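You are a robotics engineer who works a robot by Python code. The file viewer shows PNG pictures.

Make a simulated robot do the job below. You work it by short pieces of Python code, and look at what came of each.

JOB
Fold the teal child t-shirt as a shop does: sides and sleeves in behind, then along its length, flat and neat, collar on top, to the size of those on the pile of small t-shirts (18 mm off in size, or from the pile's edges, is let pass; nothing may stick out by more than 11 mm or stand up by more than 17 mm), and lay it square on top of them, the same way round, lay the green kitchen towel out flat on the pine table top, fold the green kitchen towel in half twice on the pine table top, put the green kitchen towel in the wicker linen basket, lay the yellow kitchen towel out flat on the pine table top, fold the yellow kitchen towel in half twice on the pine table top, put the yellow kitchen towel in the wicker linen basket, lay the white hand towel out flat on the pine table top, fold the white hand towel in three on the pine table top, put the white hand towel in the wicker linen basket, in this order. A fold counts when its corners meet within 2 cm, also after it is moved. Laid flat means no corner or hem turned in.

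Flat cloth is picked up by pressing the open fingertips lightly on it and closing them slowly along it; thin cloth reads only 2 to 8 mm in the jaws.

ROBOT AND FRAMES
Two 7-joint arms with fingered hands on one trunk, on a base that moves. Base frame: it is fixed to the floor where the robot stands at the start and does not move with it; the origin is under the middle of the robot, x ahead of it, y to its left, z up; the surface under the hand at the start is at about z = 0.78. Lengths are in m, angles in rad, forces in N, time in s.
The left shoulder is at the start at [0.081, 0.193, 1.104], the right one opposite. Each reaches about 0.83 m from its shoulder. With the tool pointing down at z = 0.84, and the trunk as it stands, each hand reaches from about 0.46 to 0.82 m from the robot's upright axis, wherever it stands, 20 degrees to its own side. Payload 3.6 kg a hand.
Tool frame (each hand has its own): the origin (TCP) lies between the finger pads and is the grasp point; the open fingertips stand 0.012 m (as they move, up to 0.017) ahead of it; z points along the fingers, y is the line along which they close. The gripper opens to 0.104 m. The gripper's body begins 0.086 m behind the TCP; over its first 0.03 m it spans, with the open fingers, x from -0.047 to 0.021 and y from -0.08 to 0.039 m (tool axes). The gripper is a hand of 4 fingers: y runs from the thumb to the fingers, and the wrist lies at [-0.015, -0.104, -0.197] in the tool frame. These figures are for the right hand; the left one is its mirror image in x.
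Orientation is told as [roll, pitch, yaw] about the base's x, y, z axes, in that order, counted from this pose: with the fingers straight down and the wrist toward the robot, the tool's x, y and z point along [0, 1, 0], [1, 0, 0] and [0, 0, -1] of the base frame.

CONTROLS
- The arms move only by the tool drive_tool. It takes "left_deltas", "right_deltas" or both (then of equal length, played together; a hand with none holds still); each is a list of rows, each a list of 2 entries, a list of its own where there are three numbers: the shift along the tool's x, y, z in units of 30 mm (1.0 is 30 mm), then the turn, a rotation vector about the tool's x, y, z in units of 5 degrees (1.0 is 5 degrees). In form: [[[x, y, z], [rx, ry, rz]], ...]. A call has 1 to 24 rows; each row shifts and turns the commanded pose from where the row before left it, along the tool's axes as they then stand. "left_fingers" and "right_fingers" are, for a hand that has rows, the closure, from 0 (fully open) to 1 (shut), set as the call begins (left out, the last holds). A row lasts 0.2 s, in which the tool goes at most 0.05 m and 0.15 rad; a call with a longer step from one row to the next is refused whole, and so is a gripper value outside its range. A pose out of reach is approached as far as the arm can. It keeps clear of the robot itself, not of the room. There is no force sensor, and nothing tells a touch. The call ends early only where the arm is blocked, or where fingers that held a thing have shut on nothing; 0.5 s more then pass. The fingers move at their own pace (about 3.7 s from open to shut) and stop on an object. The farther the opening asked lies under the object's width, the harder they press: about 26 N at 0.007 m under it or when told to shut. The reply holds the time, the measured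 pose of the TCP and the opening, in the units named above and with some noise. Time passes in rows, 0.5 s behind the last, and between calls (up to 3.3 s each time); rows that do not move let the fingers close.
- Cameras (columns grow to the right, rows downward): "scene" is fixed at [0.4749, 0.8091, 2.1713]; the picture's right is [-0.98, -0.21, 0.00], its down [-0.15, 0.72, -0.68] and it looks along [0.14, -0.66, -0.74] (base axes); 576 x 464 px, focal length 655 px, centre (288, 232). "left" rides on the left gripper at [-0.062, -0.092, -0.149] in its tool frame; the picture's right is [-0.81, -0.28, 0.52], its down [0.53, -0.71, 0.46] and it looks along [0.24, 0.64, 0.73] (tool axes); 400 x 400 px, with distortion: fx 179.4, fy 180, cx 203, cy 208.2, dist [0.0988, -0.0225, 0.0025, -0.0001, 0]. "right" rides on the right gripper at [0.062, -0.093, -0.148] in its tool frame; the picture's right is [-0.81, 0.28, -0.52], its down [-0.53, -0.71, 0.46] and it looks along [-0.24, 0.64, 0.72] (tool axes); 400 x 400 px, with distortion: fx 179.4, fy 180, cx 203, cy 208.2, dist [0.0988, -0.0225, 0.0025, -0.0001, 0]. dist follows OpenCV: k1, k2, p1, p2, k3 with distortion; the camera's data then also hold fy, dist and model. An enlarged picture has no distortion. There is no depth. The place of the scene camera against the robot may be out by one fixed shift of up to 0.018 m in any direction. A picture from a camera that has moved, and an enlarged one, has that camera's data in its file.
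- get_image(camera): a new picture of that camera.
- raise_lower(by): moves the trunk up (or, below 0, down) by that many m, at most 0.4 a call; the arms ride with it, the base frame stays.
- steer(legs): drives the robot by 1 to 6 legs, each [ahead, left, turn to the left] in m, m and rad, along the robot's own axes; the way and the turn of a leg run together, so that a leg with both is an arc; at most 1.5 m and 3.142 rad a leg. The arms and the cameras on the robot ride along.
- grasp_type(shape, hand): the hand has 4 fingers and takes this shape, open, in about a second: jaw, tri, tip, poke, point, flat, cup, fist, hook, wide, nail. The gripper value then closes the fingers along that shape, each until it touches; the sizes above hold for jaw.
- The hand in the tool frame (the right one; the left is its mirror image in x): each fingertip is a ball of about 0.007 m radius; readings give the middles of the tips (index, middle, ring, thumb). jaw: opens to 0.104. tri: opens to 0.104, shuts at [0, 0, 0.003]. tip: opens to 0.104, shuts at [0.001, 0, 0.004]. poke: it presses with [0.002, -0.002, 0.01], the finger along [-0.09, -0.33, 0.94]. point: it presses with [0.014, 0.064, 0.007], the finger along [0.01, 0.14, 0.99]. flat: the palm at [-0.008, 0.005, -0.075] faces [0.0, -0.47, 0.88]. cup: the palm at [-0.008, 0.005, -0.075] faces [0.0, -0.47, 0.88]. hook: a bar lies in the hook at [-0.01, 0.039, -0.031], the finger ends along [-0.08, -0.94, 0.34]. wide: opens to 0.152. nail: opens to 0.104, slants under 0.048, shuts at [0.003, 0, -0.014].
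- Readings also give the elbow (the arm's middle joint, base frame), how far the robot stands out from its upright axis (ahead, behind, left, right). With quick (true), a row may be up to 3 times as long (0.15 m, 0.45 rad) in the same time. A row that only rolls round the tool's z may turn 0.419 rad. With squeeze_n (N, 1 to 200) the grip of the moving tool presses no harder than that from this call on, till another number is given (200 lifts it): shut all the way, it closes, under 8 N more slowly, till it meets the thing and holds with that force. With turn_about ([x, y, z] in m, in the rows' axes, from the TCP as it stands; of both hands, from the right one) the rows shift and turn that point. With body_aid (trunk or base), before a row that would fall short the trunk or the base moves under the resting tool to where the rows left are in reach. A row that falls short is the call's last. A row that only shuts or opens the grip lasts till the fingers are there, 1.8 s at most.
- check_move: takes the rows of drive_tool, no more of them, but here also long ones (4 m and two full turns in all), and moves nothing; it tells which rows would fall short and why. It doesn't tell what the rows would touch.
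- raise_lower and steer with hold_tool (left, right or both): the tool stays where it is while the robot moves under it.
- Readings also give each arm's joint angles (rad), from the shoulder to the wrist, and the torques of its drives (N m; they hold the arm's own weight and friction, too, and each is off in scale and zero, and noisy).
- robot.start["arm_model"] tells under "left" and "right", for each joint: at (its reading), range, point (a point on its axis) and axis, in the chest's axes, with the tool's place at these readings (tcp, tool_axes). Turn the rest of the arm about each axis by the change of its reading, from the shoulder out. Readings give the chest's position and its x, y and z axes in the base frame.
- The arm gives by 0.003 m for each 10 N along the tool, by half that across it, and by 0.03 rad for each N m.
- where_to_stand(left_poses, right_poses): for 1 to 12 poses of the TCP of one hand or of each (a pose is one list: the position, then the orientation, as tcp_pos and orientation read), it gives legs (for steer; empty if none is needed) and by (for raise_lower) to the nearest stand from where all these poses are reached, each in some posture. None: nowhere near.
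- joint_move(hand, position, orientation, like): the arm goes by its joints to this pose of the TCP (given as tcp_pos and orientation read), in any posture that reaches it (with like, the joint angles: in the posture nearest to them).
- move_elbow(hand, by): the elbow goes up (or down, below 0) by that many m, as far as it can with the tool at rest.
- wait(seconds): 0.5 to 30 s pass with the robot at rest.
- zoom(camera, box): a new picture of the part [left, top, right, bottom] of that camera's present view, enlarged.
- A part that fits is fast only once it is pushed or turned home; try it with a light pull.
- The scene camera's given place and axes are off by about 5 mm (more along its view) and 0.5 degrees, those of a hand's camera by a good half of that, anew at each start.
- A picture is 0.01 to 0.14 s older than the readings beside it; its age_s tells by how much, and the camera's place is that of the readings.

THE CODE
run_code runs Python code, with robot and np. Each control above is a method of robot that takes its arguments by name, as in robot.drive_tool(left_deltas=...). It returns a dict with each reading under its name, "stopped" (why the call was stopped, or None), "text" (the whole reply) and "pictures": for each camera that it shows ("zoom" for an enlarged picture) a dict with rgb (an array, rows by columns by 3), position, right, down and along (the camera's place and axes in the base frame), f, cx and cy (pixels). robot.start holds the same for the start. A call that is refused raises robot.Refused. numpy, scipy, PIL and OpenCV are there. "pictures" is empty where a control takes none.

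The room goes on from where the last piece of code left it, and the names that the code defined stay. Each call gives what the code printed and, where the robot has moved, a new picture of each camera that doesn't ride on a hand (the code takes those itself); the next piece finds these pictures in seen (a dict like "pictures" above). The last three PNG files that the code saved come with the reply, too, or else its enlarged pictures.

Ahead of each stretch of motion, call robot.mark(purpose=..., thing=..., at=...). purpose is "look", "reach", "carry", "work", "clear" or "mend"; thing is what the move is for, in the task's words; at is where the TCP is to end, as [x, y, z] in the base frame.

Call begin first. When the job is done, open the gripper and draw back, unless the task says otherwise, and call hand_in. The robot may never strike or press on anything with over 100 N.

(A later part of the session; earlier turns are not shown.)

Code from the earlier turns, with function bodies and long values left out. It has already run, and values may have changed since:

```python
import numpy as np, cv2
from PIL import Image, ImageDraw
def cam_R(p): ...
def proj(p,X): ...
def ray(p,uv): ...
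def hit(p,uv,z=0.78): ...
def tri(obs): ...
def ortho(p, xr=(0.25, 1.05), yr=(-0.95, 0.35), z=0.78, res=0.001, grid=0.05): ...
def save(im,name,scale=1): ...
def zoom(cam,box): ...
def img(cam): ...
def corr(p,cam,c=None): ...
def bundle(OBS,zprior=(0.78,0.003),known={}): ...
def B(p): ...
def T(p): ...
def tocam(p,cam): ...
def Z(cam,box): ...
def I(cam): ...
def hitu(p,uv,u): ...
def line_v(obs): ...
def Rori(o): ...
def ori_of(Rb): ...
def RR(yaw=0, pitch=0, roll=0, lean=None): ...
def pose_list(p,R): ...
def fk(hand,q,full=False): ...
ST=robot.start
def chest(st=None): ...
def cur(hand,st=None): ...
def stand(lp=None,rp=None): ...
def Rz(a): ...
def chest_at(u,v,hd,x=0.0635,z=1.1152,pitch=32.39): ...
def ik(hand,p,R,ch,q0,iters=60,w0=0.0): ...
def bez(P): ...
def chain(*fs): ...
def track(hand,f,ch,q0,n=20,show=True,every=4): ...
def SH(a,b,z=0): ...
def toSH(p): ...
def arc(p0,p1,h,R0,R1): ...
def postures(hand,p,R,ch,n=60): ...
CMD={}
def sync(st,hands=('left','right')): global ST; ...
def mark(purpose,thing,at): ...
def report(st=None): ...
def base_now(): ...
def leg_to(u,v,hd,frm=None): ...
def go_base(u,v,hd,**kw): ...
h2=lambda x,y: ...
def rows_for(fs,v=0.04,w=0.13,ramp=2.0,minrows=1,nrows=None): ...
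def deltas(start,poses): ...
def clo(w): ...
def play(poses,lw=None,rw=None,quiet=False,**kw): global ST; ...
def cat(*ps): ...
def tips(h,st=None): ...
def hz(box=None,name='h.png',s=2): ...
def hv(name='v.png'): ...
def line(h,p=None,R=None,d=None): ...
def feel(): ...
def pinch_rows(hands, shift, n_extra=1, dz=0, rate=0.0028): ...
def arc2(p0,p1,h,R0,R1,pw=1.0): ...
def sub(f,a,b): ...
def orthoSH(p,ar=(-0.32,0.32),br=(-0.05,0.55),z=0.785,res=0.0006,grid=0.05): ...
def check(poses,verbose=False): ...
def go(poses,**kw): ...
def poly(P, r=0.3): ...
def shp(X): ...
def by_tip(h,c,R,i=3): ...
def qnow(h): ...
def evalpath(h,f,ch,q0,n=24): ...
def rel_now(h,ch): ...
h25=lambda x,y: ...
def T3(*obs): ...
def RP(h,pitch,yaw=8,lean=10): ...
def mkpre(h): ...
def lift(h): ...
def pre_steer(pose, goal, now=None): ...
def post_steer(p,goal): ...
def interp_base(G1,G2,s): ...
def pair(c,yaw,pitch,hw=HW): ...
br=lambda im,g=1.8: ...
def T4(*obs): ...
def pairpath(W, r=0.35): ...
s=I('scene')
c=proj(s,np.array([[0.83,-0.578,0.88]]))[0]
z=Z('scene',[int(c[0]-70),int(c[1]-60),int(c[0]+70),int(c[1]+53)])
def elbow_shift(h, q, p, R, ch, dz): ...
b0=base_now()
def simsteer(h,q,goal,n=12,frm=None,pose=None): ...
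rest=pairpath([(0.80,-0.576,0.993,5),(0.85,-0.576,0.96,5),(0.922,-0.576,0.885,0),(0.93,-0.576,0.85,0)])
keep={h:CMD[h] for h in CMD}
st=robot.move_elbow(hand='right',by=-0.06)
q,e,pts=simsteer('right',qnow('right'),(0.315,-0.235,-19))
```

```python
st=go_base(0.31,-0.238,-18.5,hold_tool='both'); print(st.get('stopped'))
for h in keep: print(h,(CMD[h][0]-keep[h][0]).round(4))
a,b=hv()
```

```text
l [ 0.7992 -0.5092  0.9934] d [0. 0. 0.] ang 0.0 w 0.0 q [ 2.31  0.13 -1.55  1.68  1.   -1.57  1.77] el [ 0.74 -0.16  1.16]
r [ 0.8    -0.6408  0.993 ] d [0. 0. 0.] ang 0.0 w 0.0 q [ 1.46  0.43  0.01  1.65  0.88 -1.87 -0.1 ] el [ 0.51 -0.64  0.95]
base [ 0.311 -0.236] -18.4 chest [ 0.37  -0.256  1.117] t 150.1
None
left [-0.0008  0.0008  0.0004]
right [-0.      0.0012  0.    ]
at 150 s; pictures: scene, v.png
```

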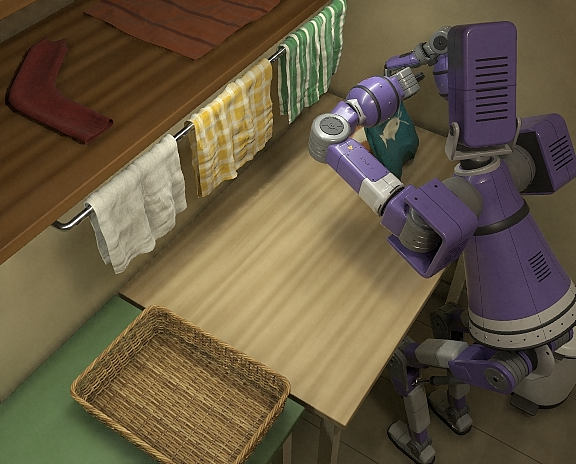

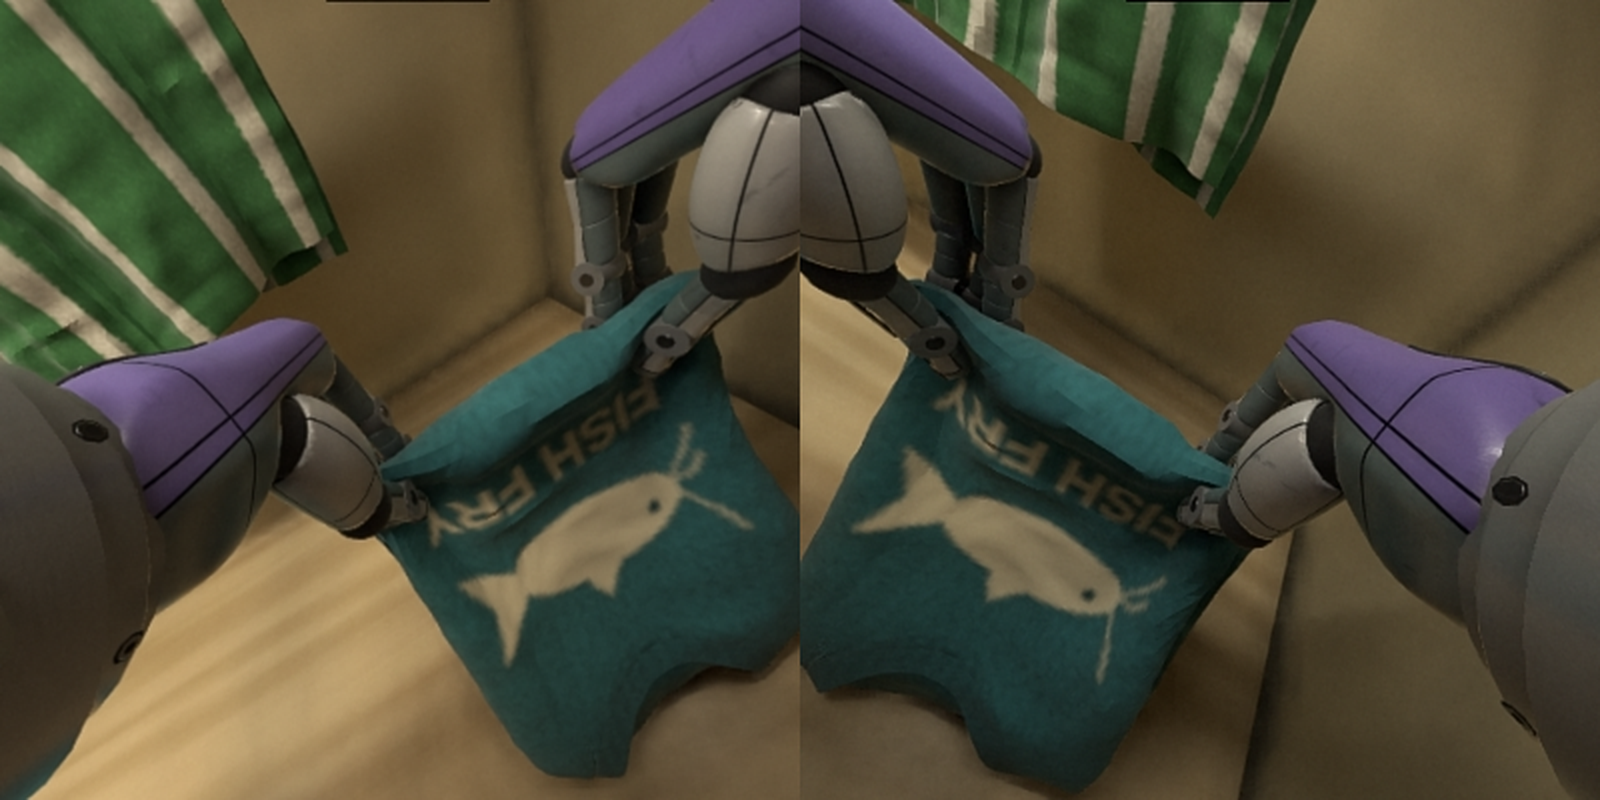

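```python
print(T4((a,(311,388)),(b,(9,346))))
print(T4((a,(384,336)),(b,(95,384))))
print('nose',T4((a,(342,238)),(b,(160,306))))
s=I('scene'); c=proj(s,np.array([[0.80,-0.578,0.88]]))[0]
z=Z('scene',[int(c[0]-60),int(c[1]-50),int(c[0]+60),int(c[1]+47)]); save(br(z['rgb'],1.3),'z.png',2)
```

```text
(array([ 0.6801, -0.5206,  0.8162]), [[0.9, 1.3], [1.1, -1.2]])
(array([ 0.6865, -0.6234,  0.8149]), [[0.2, 0.2], [0.1, -0.2]])
nose (array([ 0.7577, -0.6365,  0.9211]), [[2.3, 1.8], [1.2, -2.6]])
at 150 s; pictures: z.png
```

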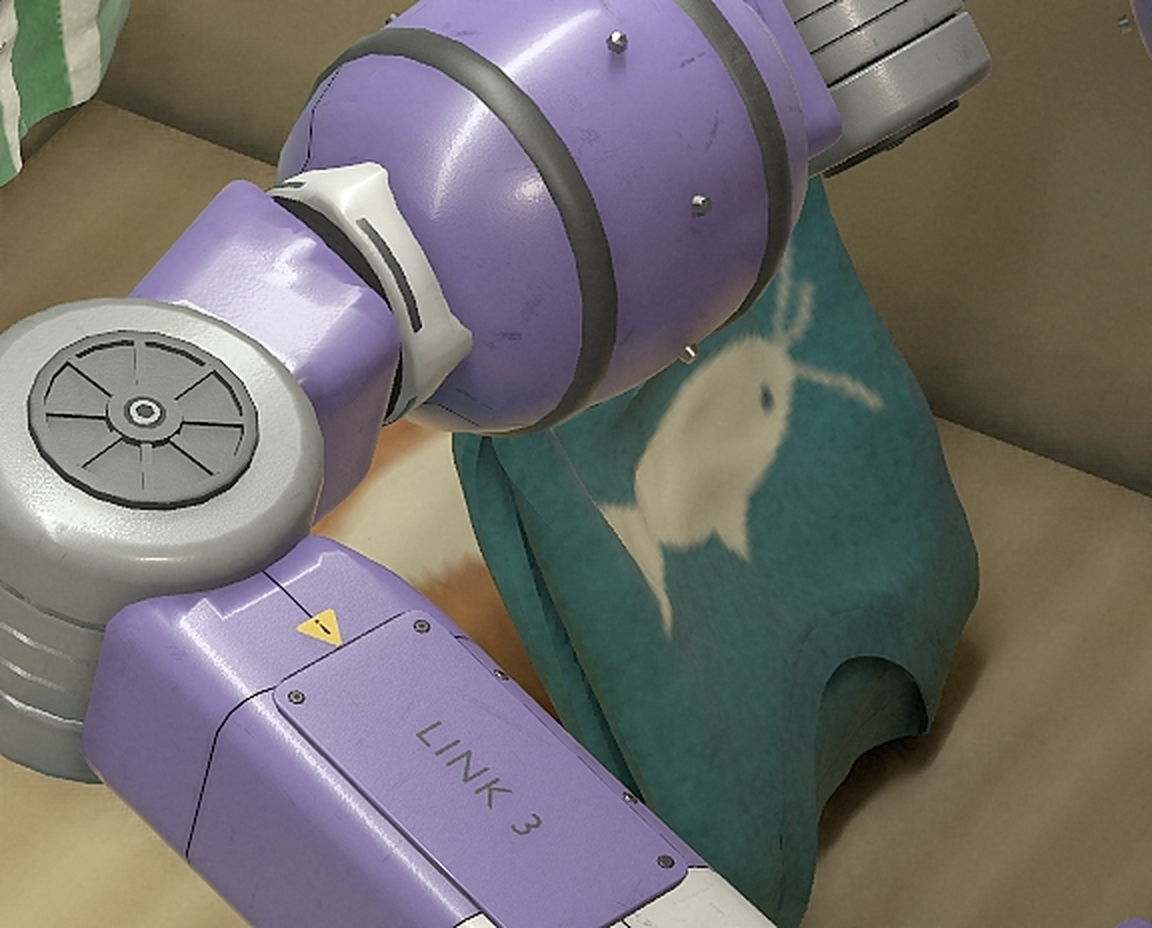

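```python
f=pairpath([(0.80,-0.5755,0.993,5),(0.852,-0.577,0.955,4),(0.900,-0.578,0.893,0)])
st=go(rows_for(f,v=0.018))
a,b=hv()
s=I('scene'); c=proj(s,np.array([[0.82,-0.578,0.86]]))[0]
z=Z('scene',[int(c[0]-60),int(c[1]-50),int(c[0]+60),int(c[1]+47)]); save(br(z['rgb'],1.3),'z.png',2)
```

```text
l [ 0.901  -0.5123  0.8927] d [ 1.  -0.3 -0.3] ang 0.3 w 0.0 q [ 2.12  0.13 -1.62  1.29  0.95 -1.24  1.52] el [ 0.75 -0.17  1.1 ]
r [ 0.9005 -0.6434  0.8928] d [ 0.5  0.6 -0.2] ang 0.2 w 0.0 q [ 1.58  0.33 -0.21  1.08  0.78 -1.51 -0.29] el [ 0.55 -0.62  0.97]
base [ 0.311 -0.236] -18.4 chest [ 0.371 -0.256  1.116] t 152.5
at 153 s; pictures: scene, v.png, z.png
```

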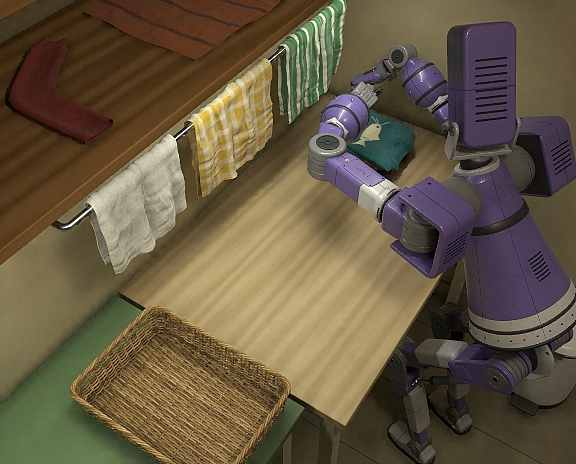

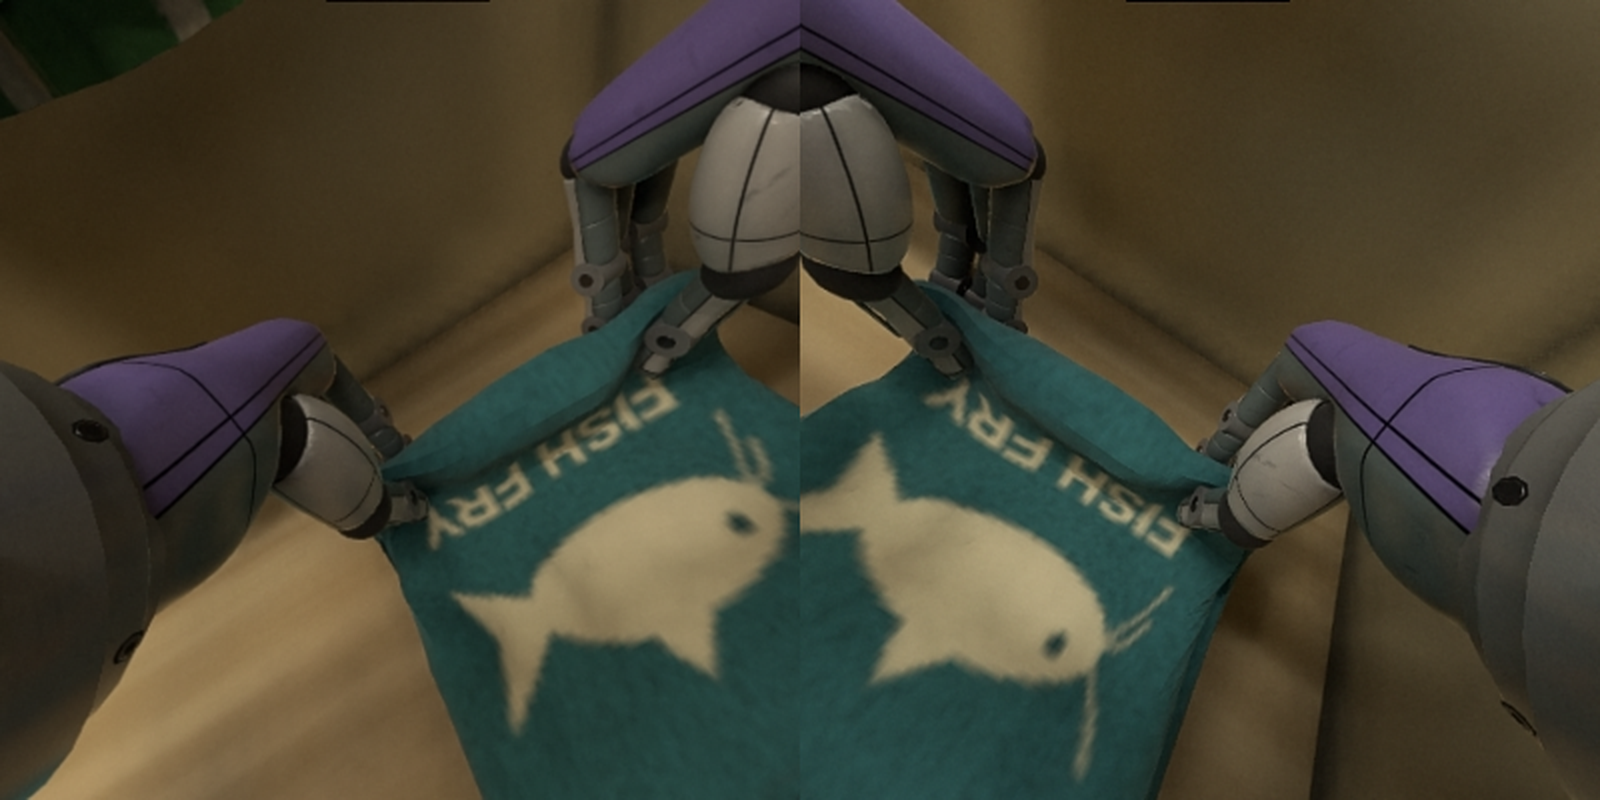

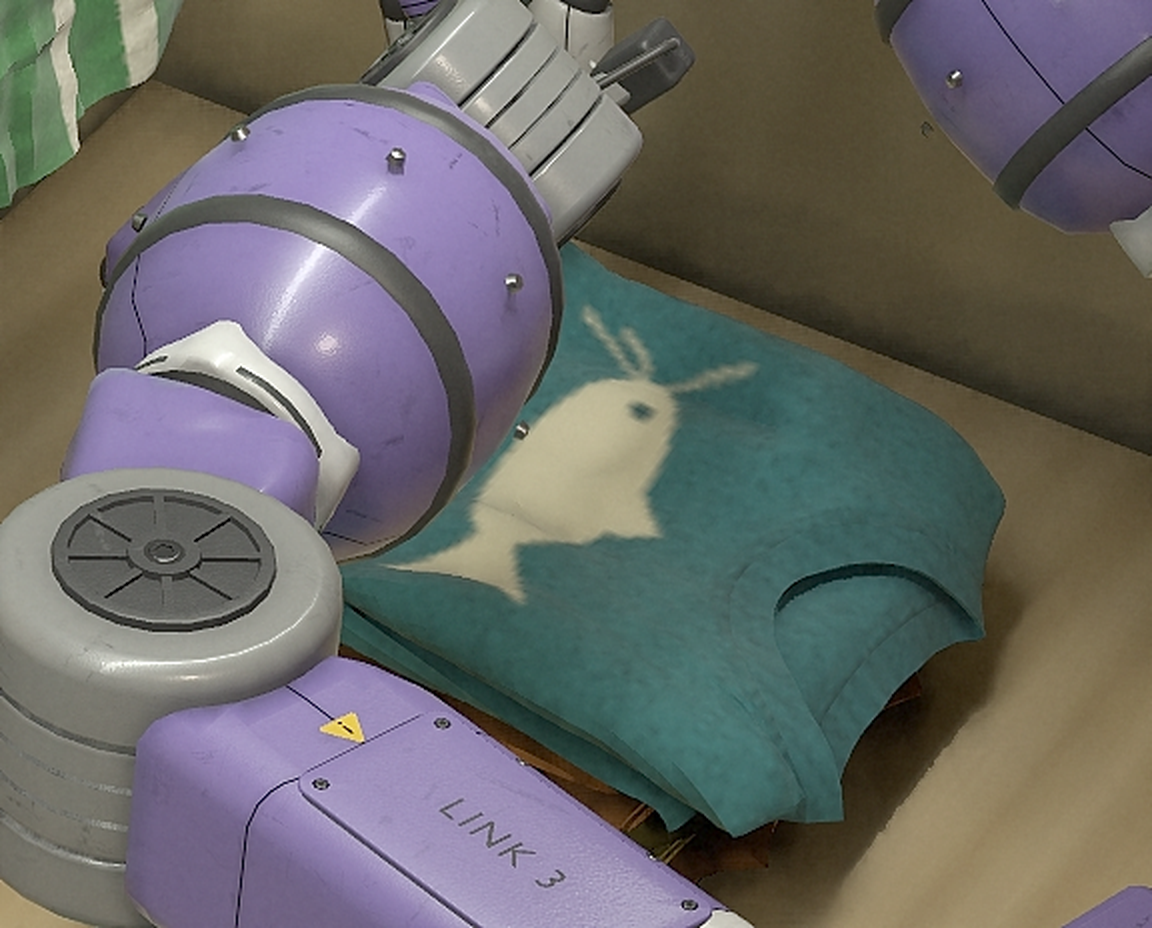

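```python
pts={'Ltip':(843,820),'Rtip':(985,637),'Lsh':(735,838),'Rsh':(1006,503),'Lhem':(672,832),'eye':(641,411),'tail':(522,603),'fin':(660,537),'whisk':(756,368)}
for zz in (0.84,0.85,0.86,0.87):
    print(zz,{k:hit(z,[(x/2,y/2)],zz)[0][:2].round(3).tolist() for k,(x,y) in pts.items()})
print('eye',T4((a,(370,261.5)),(b,(127.5,322)),(z,(641/2,411/2))))
print('fin',T4((a,(359,340)),(b,(35,342)),(z,(660/2,537/2))))
print('tail',T4((a,(258,369)),(z,(522/2,603/2))))
print('whisk',T4((b,(140,389)),(z,(756/2,368/2))))
im=br(z['rgb'],1.3); im=np.array(Image.fromarray(im).resize((1152,928),Image.LANCZOS))
for zz,col in ((0.835,(255,0,0)),(0.853,(255,255,0))):
    P=np.array([[0.957,-0.479,zz],[0.74,-0.479,zz],[0.714,-0.527,zz],[0.714,-0.63,zz],[0.74,-0.678,zz],[0.957,-0.678,zz]])
    cv2.polylines(im,[(proj(z,P)*2).astype(np.int32)],True,col,1)
save(im,'z.png')
```

```text
0.84 {'Ltip': [0.682, -0.5], 'Rtip': [0.684, -0.605], 'Lsh': [0.707, -0.474], 'Rsh': [0.708, -0.672], 'Lhem': [0.725, -0.465], 'eye': [0.833, -0.649], 'tail': [0.818, -0.538], 'fin': [0.796, -0.593], 'whisk': [0.811, -0.691]}
0.85 {'Ltip': [0.678, -0.489], 'Rtip': [0.68, -0.594], 'Lsh': [0.703, -0.463], 'Rsh': [0.704, -0.66], 'Lhem': [0.721, -0.455], 'eye': [0.828, -0.637], 'tail': [0.813, -0.527], 'fin': [0.791, -0.581], 'whisk': [0.806, -0.679]}
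0.86 {'Ltip': [0.674, -0.478], 'Rtip': [0.676, -0.582], 'Lsh': [0.699, -0.452], 'Rsh': [0.7, -0.648], 'Lhem': [0.716, -0.444], 'eye': [0.822, -0.625], 'tail': [0.808, -0.516], 'fin': [0.786, -0.57], 'whisk': [0.801, -0.666]}
0.87 {'Ltip': [0.67, -0.468], 'Rtip': [0.672, -0.571], 'Lsh': [0.695, -0.442], 'Rsh': [0.695, -0.635], 'Lhem': [0.712, -0.434], 'eye': [0.817, -0.613], 'tail': [0.803, -0.505], 'fin': [0.782, -0.558], 'whisk': [0.796, -0.654]}
eye (array([ 0.8211, -0.6196,  0.8648]), [[0.5, 1.9], [1.0, 0.1], [-1.1, -0.9]])
fin (array([ 0.7883, -0.5734,  0.8574]), [[-0.2, 2.3], [2.0, -0.2], [-0.3, -0.9]])
tail (array([ 0.8028, -0.5034,  0.8711]), [[0.2, 0.3], [-0.3, -0.1]])
whisk (array([ 0.7947, -0.6499,  0.8734]), [[-0.1, 0.9], [-0.6, 0.0]])
at 153 s; pictures: z.png
```

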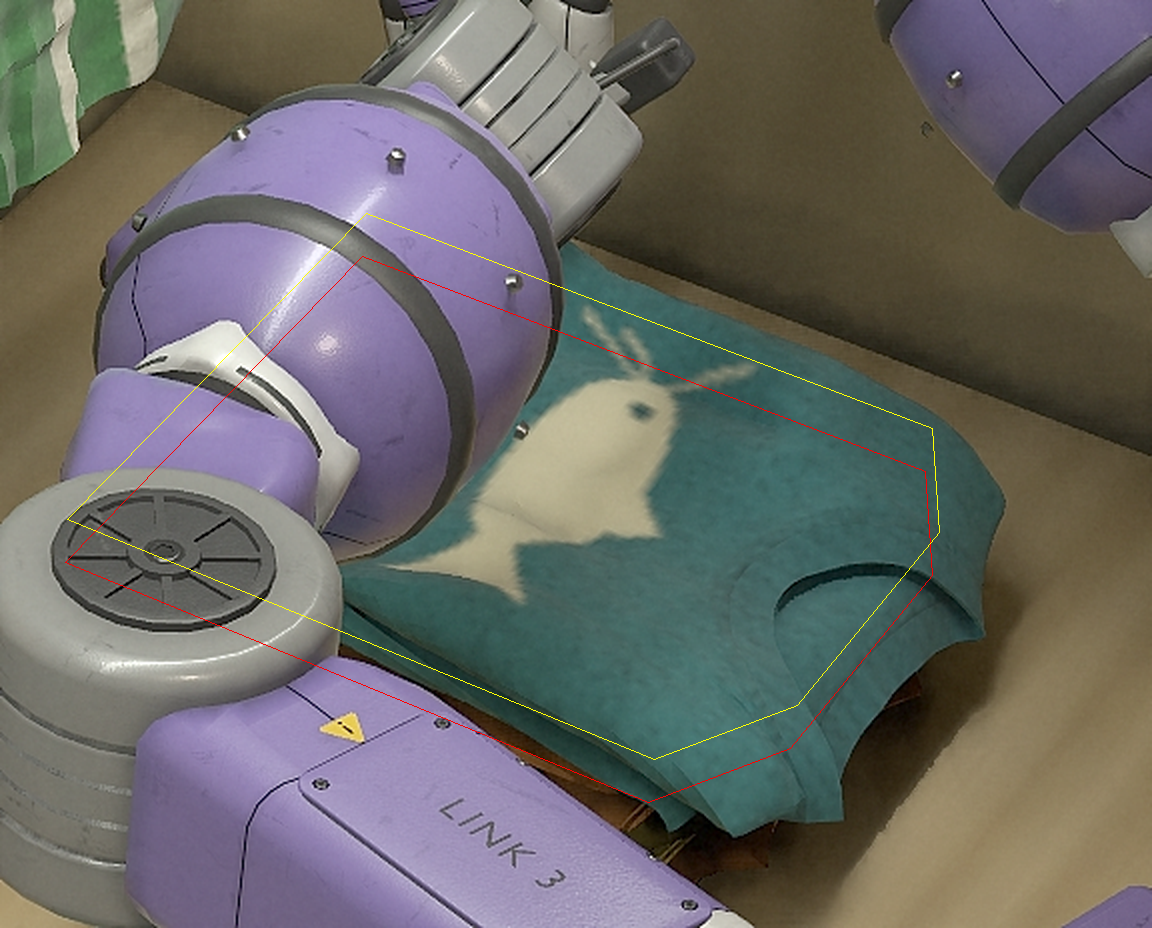

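```python
f=pairpath([(0.900,-0.578,0.893,0),(0.922,-0.578,0.882,0),(0.926,-0.578,0.868,0)])
st=go(rows_for(f,v=0.010))
a,b=hv()
s=I('scene'); c=proj(s,np.array([[0.82,-0.578,0.86]]))[0]
ZB=[int(c[0]-60),int(c[1]-50),int(c[0]+60),int(c[1]+47)]
def pileview(name='z.png',lines=True):
    z=Z('scene',ZB)
    im=br(z['rgb'],1.3); im=np.array(Image.fromarray(im).resize((1152,928),Image.LANCZOS))
    if lines:
      for zz,col in ((0.835,(255,0,0)),(0.853,(255,255,0))):
        P=np.array([[0.957,-0.479,zz],[0.74,-0.479,zz],[0.714,-0.527,zz],[0.714,-0.63,zz],[0.74,-0.678,zz],[0.957,-0.678,zz]])
        cv2.polylines(im,[(proj(z,P)*2).astype(np.int32)],True,col,1)
    save(im,name); return z
z=pileview()
```

```text
l [ 0.9264 -0.5118  0.8675] d [ 0.4  0.2 -0.5] ang 0.3 w 0.0 q [ 2.07  0.1  -1.63  1.16  0.93 -1.16  1.45] el [ 0.74 -0.17  1.08]
r [ 0.9262 -0.6439  0.8676] d [ 0.2  0.1 -0.4] ang 0.2 w 0.0 q [ 1.64  0.28 -0.23  0.87  0.76 -1.39 -0.38] el [ 0.57 -0.61  0.99]
base [ 0.311 -0.236] -18.4 chest [ 0.371 -0.256  1.116] t 154.4
at 157 s; pictures: scene, v.png, z.png
```

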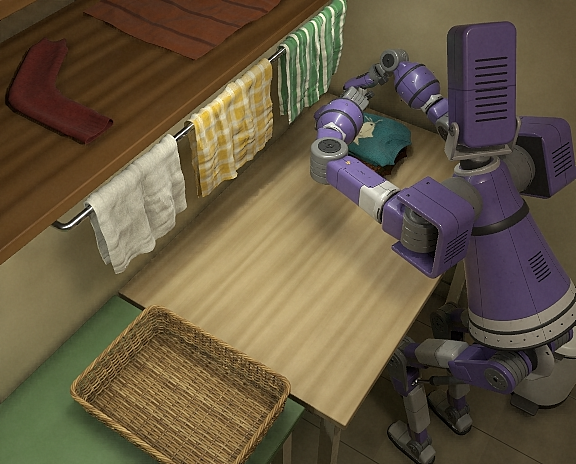

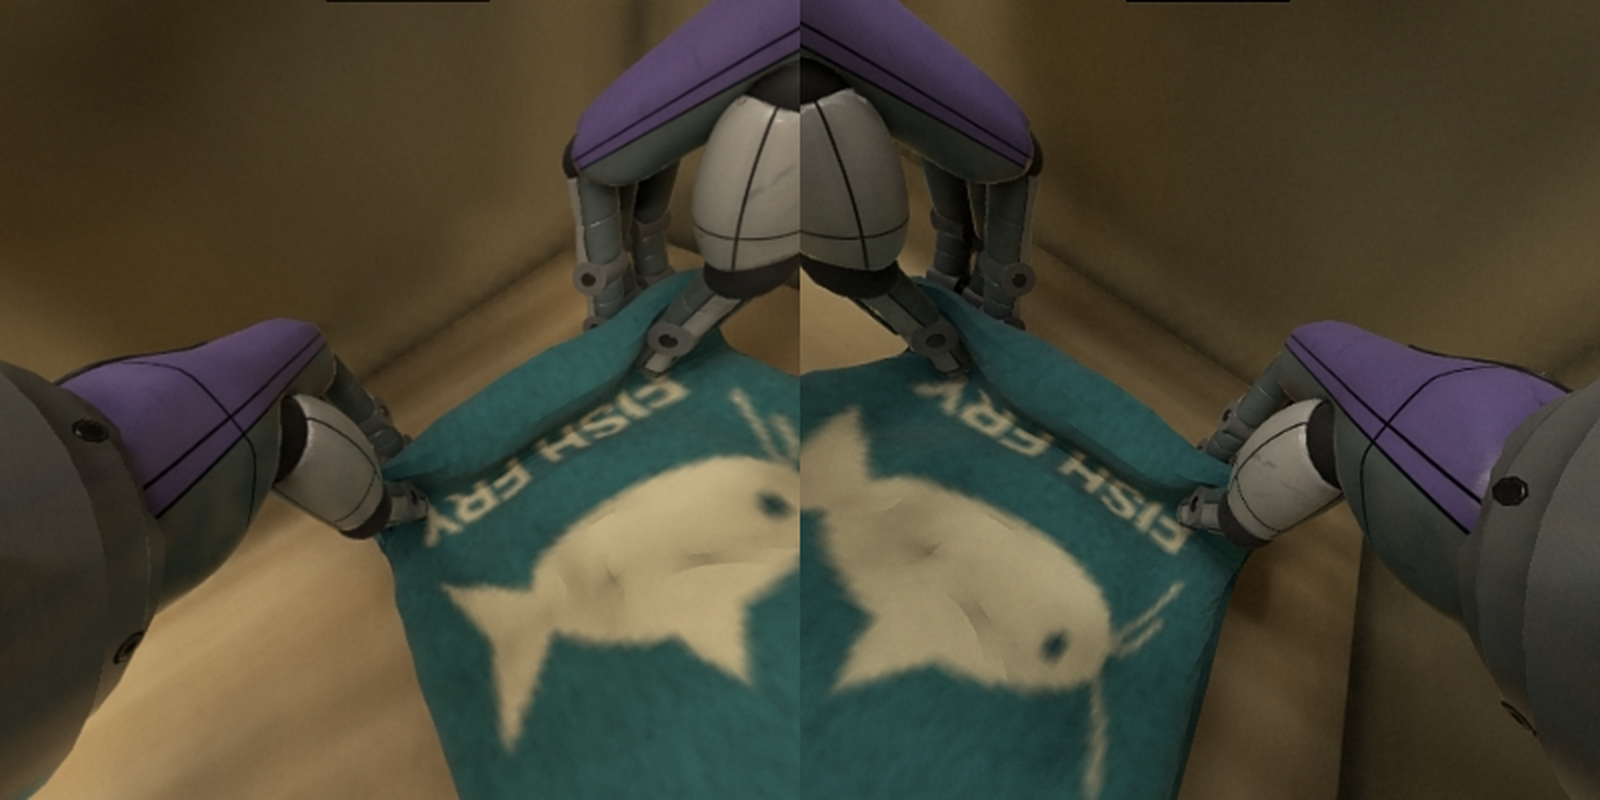

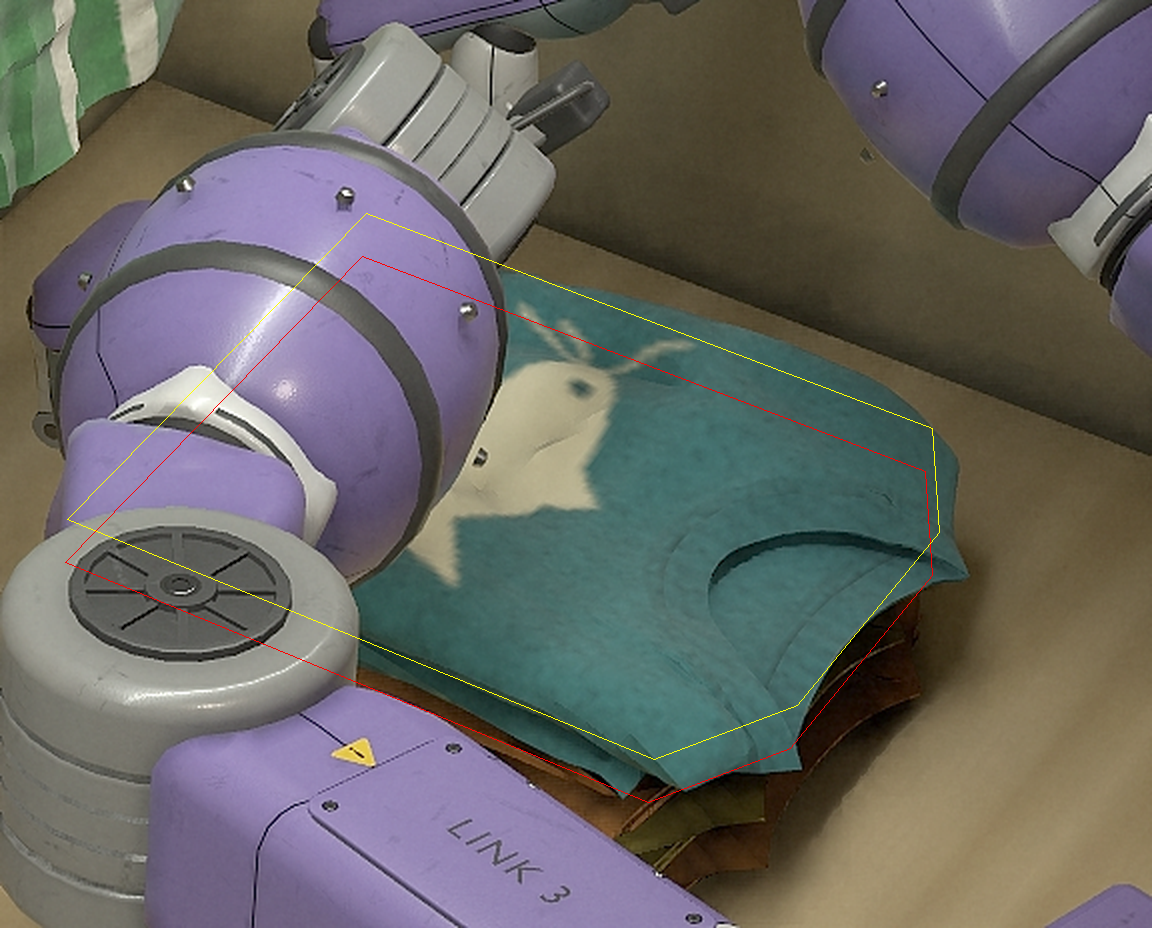

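```python
pts={'Ltip':(802,770),'Rtip':(968,579),'Lsh':(682,790),'Rsh':(959,465),'Lhem':(622,797)}
for zz in (0.835,0.842,0.85,0.86):
    print(zz,{k:hit(z,[(x/2,y/2)],zz)[0][:2].round(3).tolist() for k,(x,y) in pts.items()})
print('eye',T4((a,(386,252)),(b,(127,323)),(z,(580/2,388/2))))
print('fin',T4((a,(375,343)),(b,(17,347)),(z,(599/2,506/2))))
print('tail',T4((a,(255,377)),(z,(457/2,586/2))))
print('feeler',T4((b,(191,292)),(a,(367,195)),(z,(520/2,305/2))))
feel()
```

```text
0.835 {'Ltip': [0.706, -0.52], 'Rtip': [0.703, -0.635], 'Lsh': [0.734, -0.49], 'Rsh': [0.732, -0.687], 'Lhem': [0.748, -0.477]}
0.842 {'Ltip': [0.703, -0.512], 'Rtip': [0.701, -0.627], 'Lsh': [0.731, -0.483], 'Rsh': [0.729, -0.679], 'Lhem': [0.745, -0.469]}
0.85 {'Ltip': [0.7, -0.503], 'Rtip': [0.697, -0.617], 'Lsh': [0.727, -0.474], 'Rsh': [0.726, -0.669], 'Lhem': [0.742, -0.461]}
0.86 {'Ltip': [0.696, -0.492], 'Rtip': [0.693, -0.605], 'Lsh': [0.723, -0.463], 'Rsh': [0.721, -0.657], 'Lhem': [0.737, -0.45]}
eye (array([ 0.8442, -0.6198,  0.8643]), [[1.2, 2.4], [1.2, -0.1], [-1.3, -0.9]])
fin (array([ 0.8117, -0.5739,  0.8593]), [[1.4, 2.6], [1.9, -0.7], [-0.8, -0.4]])
tail (array([ 0.8261, -0.5029,  0.8678]), [[0.5, 0.6], [-0.6, -0.1]])
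feeler (array([ 0.8842, -0.6523,  0.8609]), [[0.2, 0.1], [0.9, 0.8], [-1.1, -0.5]])
l tips [[-5.7, 3.3, 4.2], [13.5, 3.6, 5.1], [28.5, 0.6, 1.5], [1.6, -12.7, 3.7]] tq [18.33, 0.71, 5.35, 0.4, -0.37, 0.17, 0.09] tipz [0.8574 0.8531 0.854  0.8565]
r tips [[5.6, 2.4, 3.3], [-13.3, 3.5, 4.0], [-27.8, 0.9, 0.4], [0.1, -14.6, 4.4]] tq [15.61, 1.62, 1.88, 7.51, 0.24, 0.7, 0.1] tipz [0.8583 0.8544 0.8555 0.8563]
at 157 s; pictures: none, as the robot has not moved
```

```python
f=pairpath([(0.926,-0.578,0.868,0),(0.9325,-0.578,0.865,0),(0.933,-0.578,0.859,0)])
st=go(rows_for(f,v=0.005,minrows=3),quiet=True)
mark('clear','teal child t-shirt',(0.948,-0.578,0.859))
P=pinch_rows(['left','right'],{'left':0.015,'right':0.015},n_extra=1)
st=go(P,lw=0.032,rw=0.032)
feel()
a,b=hv(); z=pileview()
```

```text
l [ 0.948  -0.514   0.8591] d [0.1 0.1 0.1] ang 0.3 w 0.0254 q [ 2.05  0.06 -1.61  1.02  0.94 -1.11  1.36] el [ 0.74 -0.18  1.08]
r [ 0.9484 -0.6422  0.8587] d [ 0.5 -0.3 -0.3] ang 0.2 w 0.0339 q [ 1.74  0.22 -0.24  0.63  0.75 -1.29 -0.46] el [ 0.59 -0.59  1.01]
base [ 0.311 -0.236] -18.4 chest [ 0.371 -0.256  1.116] t 164.9
l tips [[-5.8, 20.9, 4.3], [10.8, 19.9, 3.0], [26.5, 17.6, 0.1], [-0.1, -15.8, 1.9]] tq [19.16, 0.09, 5.15, 0.54, -0.23, 0.38, 0.07] tipz [0.849  0.8473 0.8474 0.8502]
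r tips [[6.6, 23.5, 3.9], [-10.9, 23.3, 4.4], [-28.2, 23.5, 0.2], [-0.6, -24.1, 2.9]] tq [15.99, 1.03, 1.55, 7.64, 0.47, 0.46, 0.1] tipz [0.849  0.8455 0.8467 0.8487]
at 166 s; pictures: scene, v.png, z.png
```

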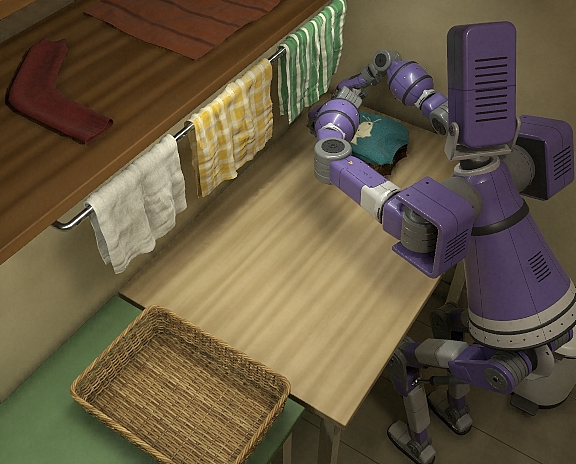

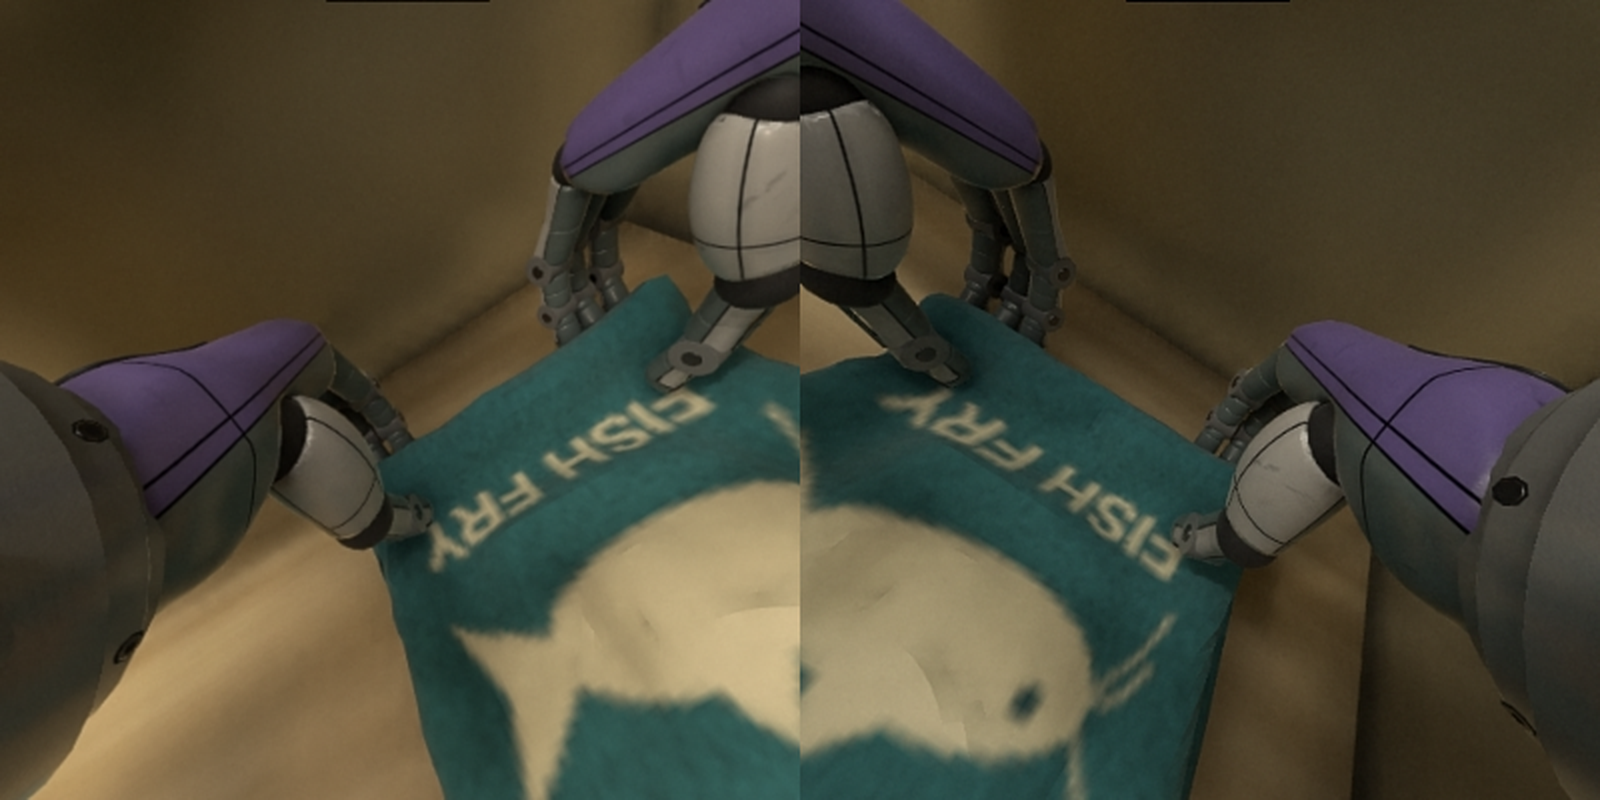

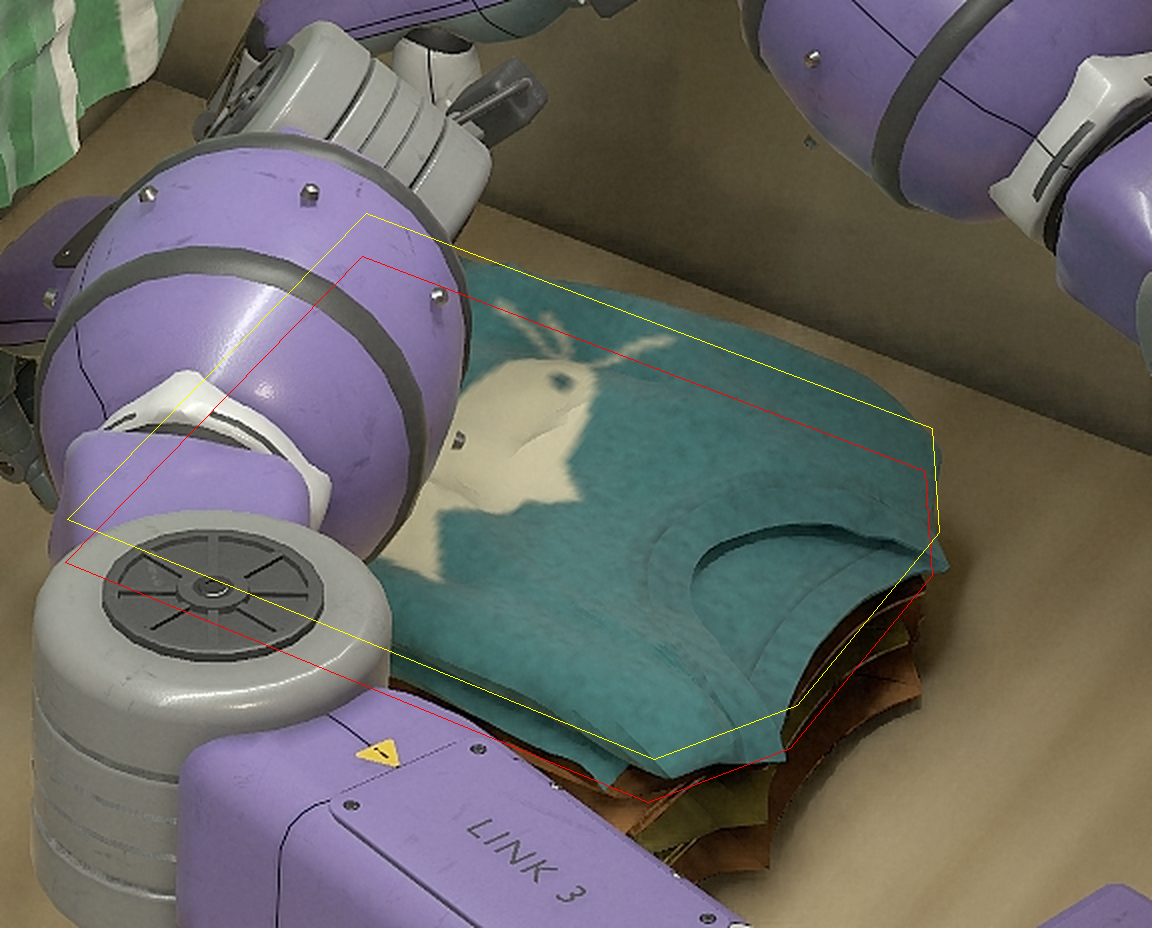

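```python
for zz in (0.85,0.86,0.87,0.88): print(zz,hit(a,[(280,172),(334,138)],zz).round(3).tolist(),hit(b,[(130,172),(62,148)],zz).round(3).tolist())
def thumb_pose(h,u,v,zb,R): return by_tip(h,(u,v,zb+0.007),R,3)
fs={}
for h in('left','right'):
    t=tips(h)[3]; print(h,t.round(4))
    R1=RP(h,5); R2=RP(h,9)
    fs[h]=poly([CMD[h],thumb_pose(h,t[0]+0.004,t[1],0.856,R1),thumb_pose(h,0.947,t[1],0.857,R2),thumb_pose(h,0.948,t[1],0.8405,R2)],0.4)
P=rows_for(fs,v=0.008,w=0.05); print(len(P['left']),check(P))
```

```text
0.85 [[0.977, -0.628, 0.85], [0.977, -0.695, 0.85]] [[0.983, -0.528, 0.85], [0.962, -0.466, 0.85]]
0.86 [[0.97, -0.623, 0.86], [0.97, -0.685, 0.86]] [[0.975, -0.534, 0.86], [0.955, -0.475, 0.86]]
0.87 [[0.962, -0.617, 0.87], [0.962, -0.676, 0.87]] [[0.967, -0.539, 0.87], [0.949, -0.484, 0.87]]
0.88 [[0.955, -0.612, 0.88], [0.954, -0.666, 0.88]] [[0.959, -0.544, 0.88], [0.942, -0.493, 0.88]]
left [ 0.9323 -0.5122  0.8572]
right [ 0.9245 -0.6457  0.8557]
8 True
at 166 s; pictures: scene
```

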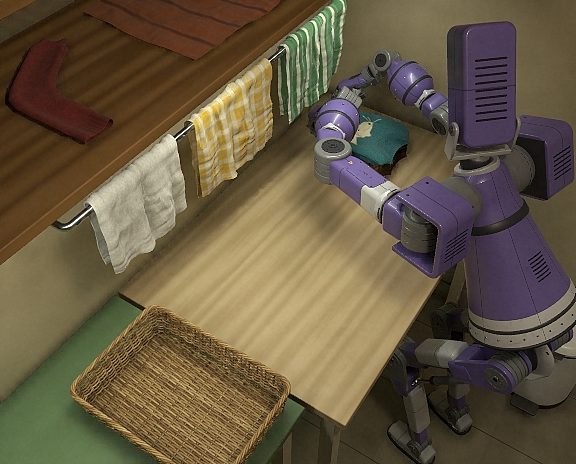

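```python
ST['left_fingertips']=[[-x,y,z_] for x,y,z_ in ST['right_fingertips']]
fs={}
for h in('left','right'):
    t=tips(h)[3]
    R1=RP(h,5); R2=RP(h,9)
    fs[h]=poly([CMD[h],thumb_pose(h,t[0]+0.004,t[1],0.857,R1),thumb_pose(h,0.947,t[1],0.860,R2),thumb_pose(h,0.947,t[1],0.8405,R2)],0.4)
mark('work','teal child t-shirt',(0.97,-0.578,0.856))
st=go(rows_for(fs,v=0.008,w=0.05)); feel()
a,b=hv(); z=pileview()
```

```text
l [ 0.9705 -0.5142  0.854 ] d [ 0.4 -0.2 -0.2] ang 0.3 w 0.0312 q [ 2.04  0.06 -1.69  1.02  0.78 -1.04  1.46] el [ 0.74 -0.19  1.07]
r [ 0.9705 -0.6419  0.8539] d [ 0.4  0.3 -0.3] ang 0.1 w 0.0339 q [ 1.68  0.22 -0.19  0.67  0.8  -1.14 -0.54] el [ 0.58 -0.59  1.  ]
base [ 0.311 -0.236] -18.4 chest [ 0.371 -0.256  1.117] t 168.2
l tips [[-5.8, 23.5, 4.1], [10.9, 23.7, 3.9], [26.5, 23.5, 0.2], [-0.1, -24.5, 2.5]] tq [18.56, -0.03, 4.91, 0.5, -0.34, 0.3, 0.12] tipz [0.8474 0.8452 0.8464 0.8409]
r tips [[6.6, 23.5, 3.9], [-10.9, 23.3, 4.4], [-28.2, 23.5, 0.2], [-0.6, -24.1, 2.9]] tq [15.98, 1.57, 1.46, 7.73, 0.52, 0.56, 0.12] tipz [0.8477 0.8445 0.8461 0.8403]
at 168 s; pictures: scene, v.png, z.png
```

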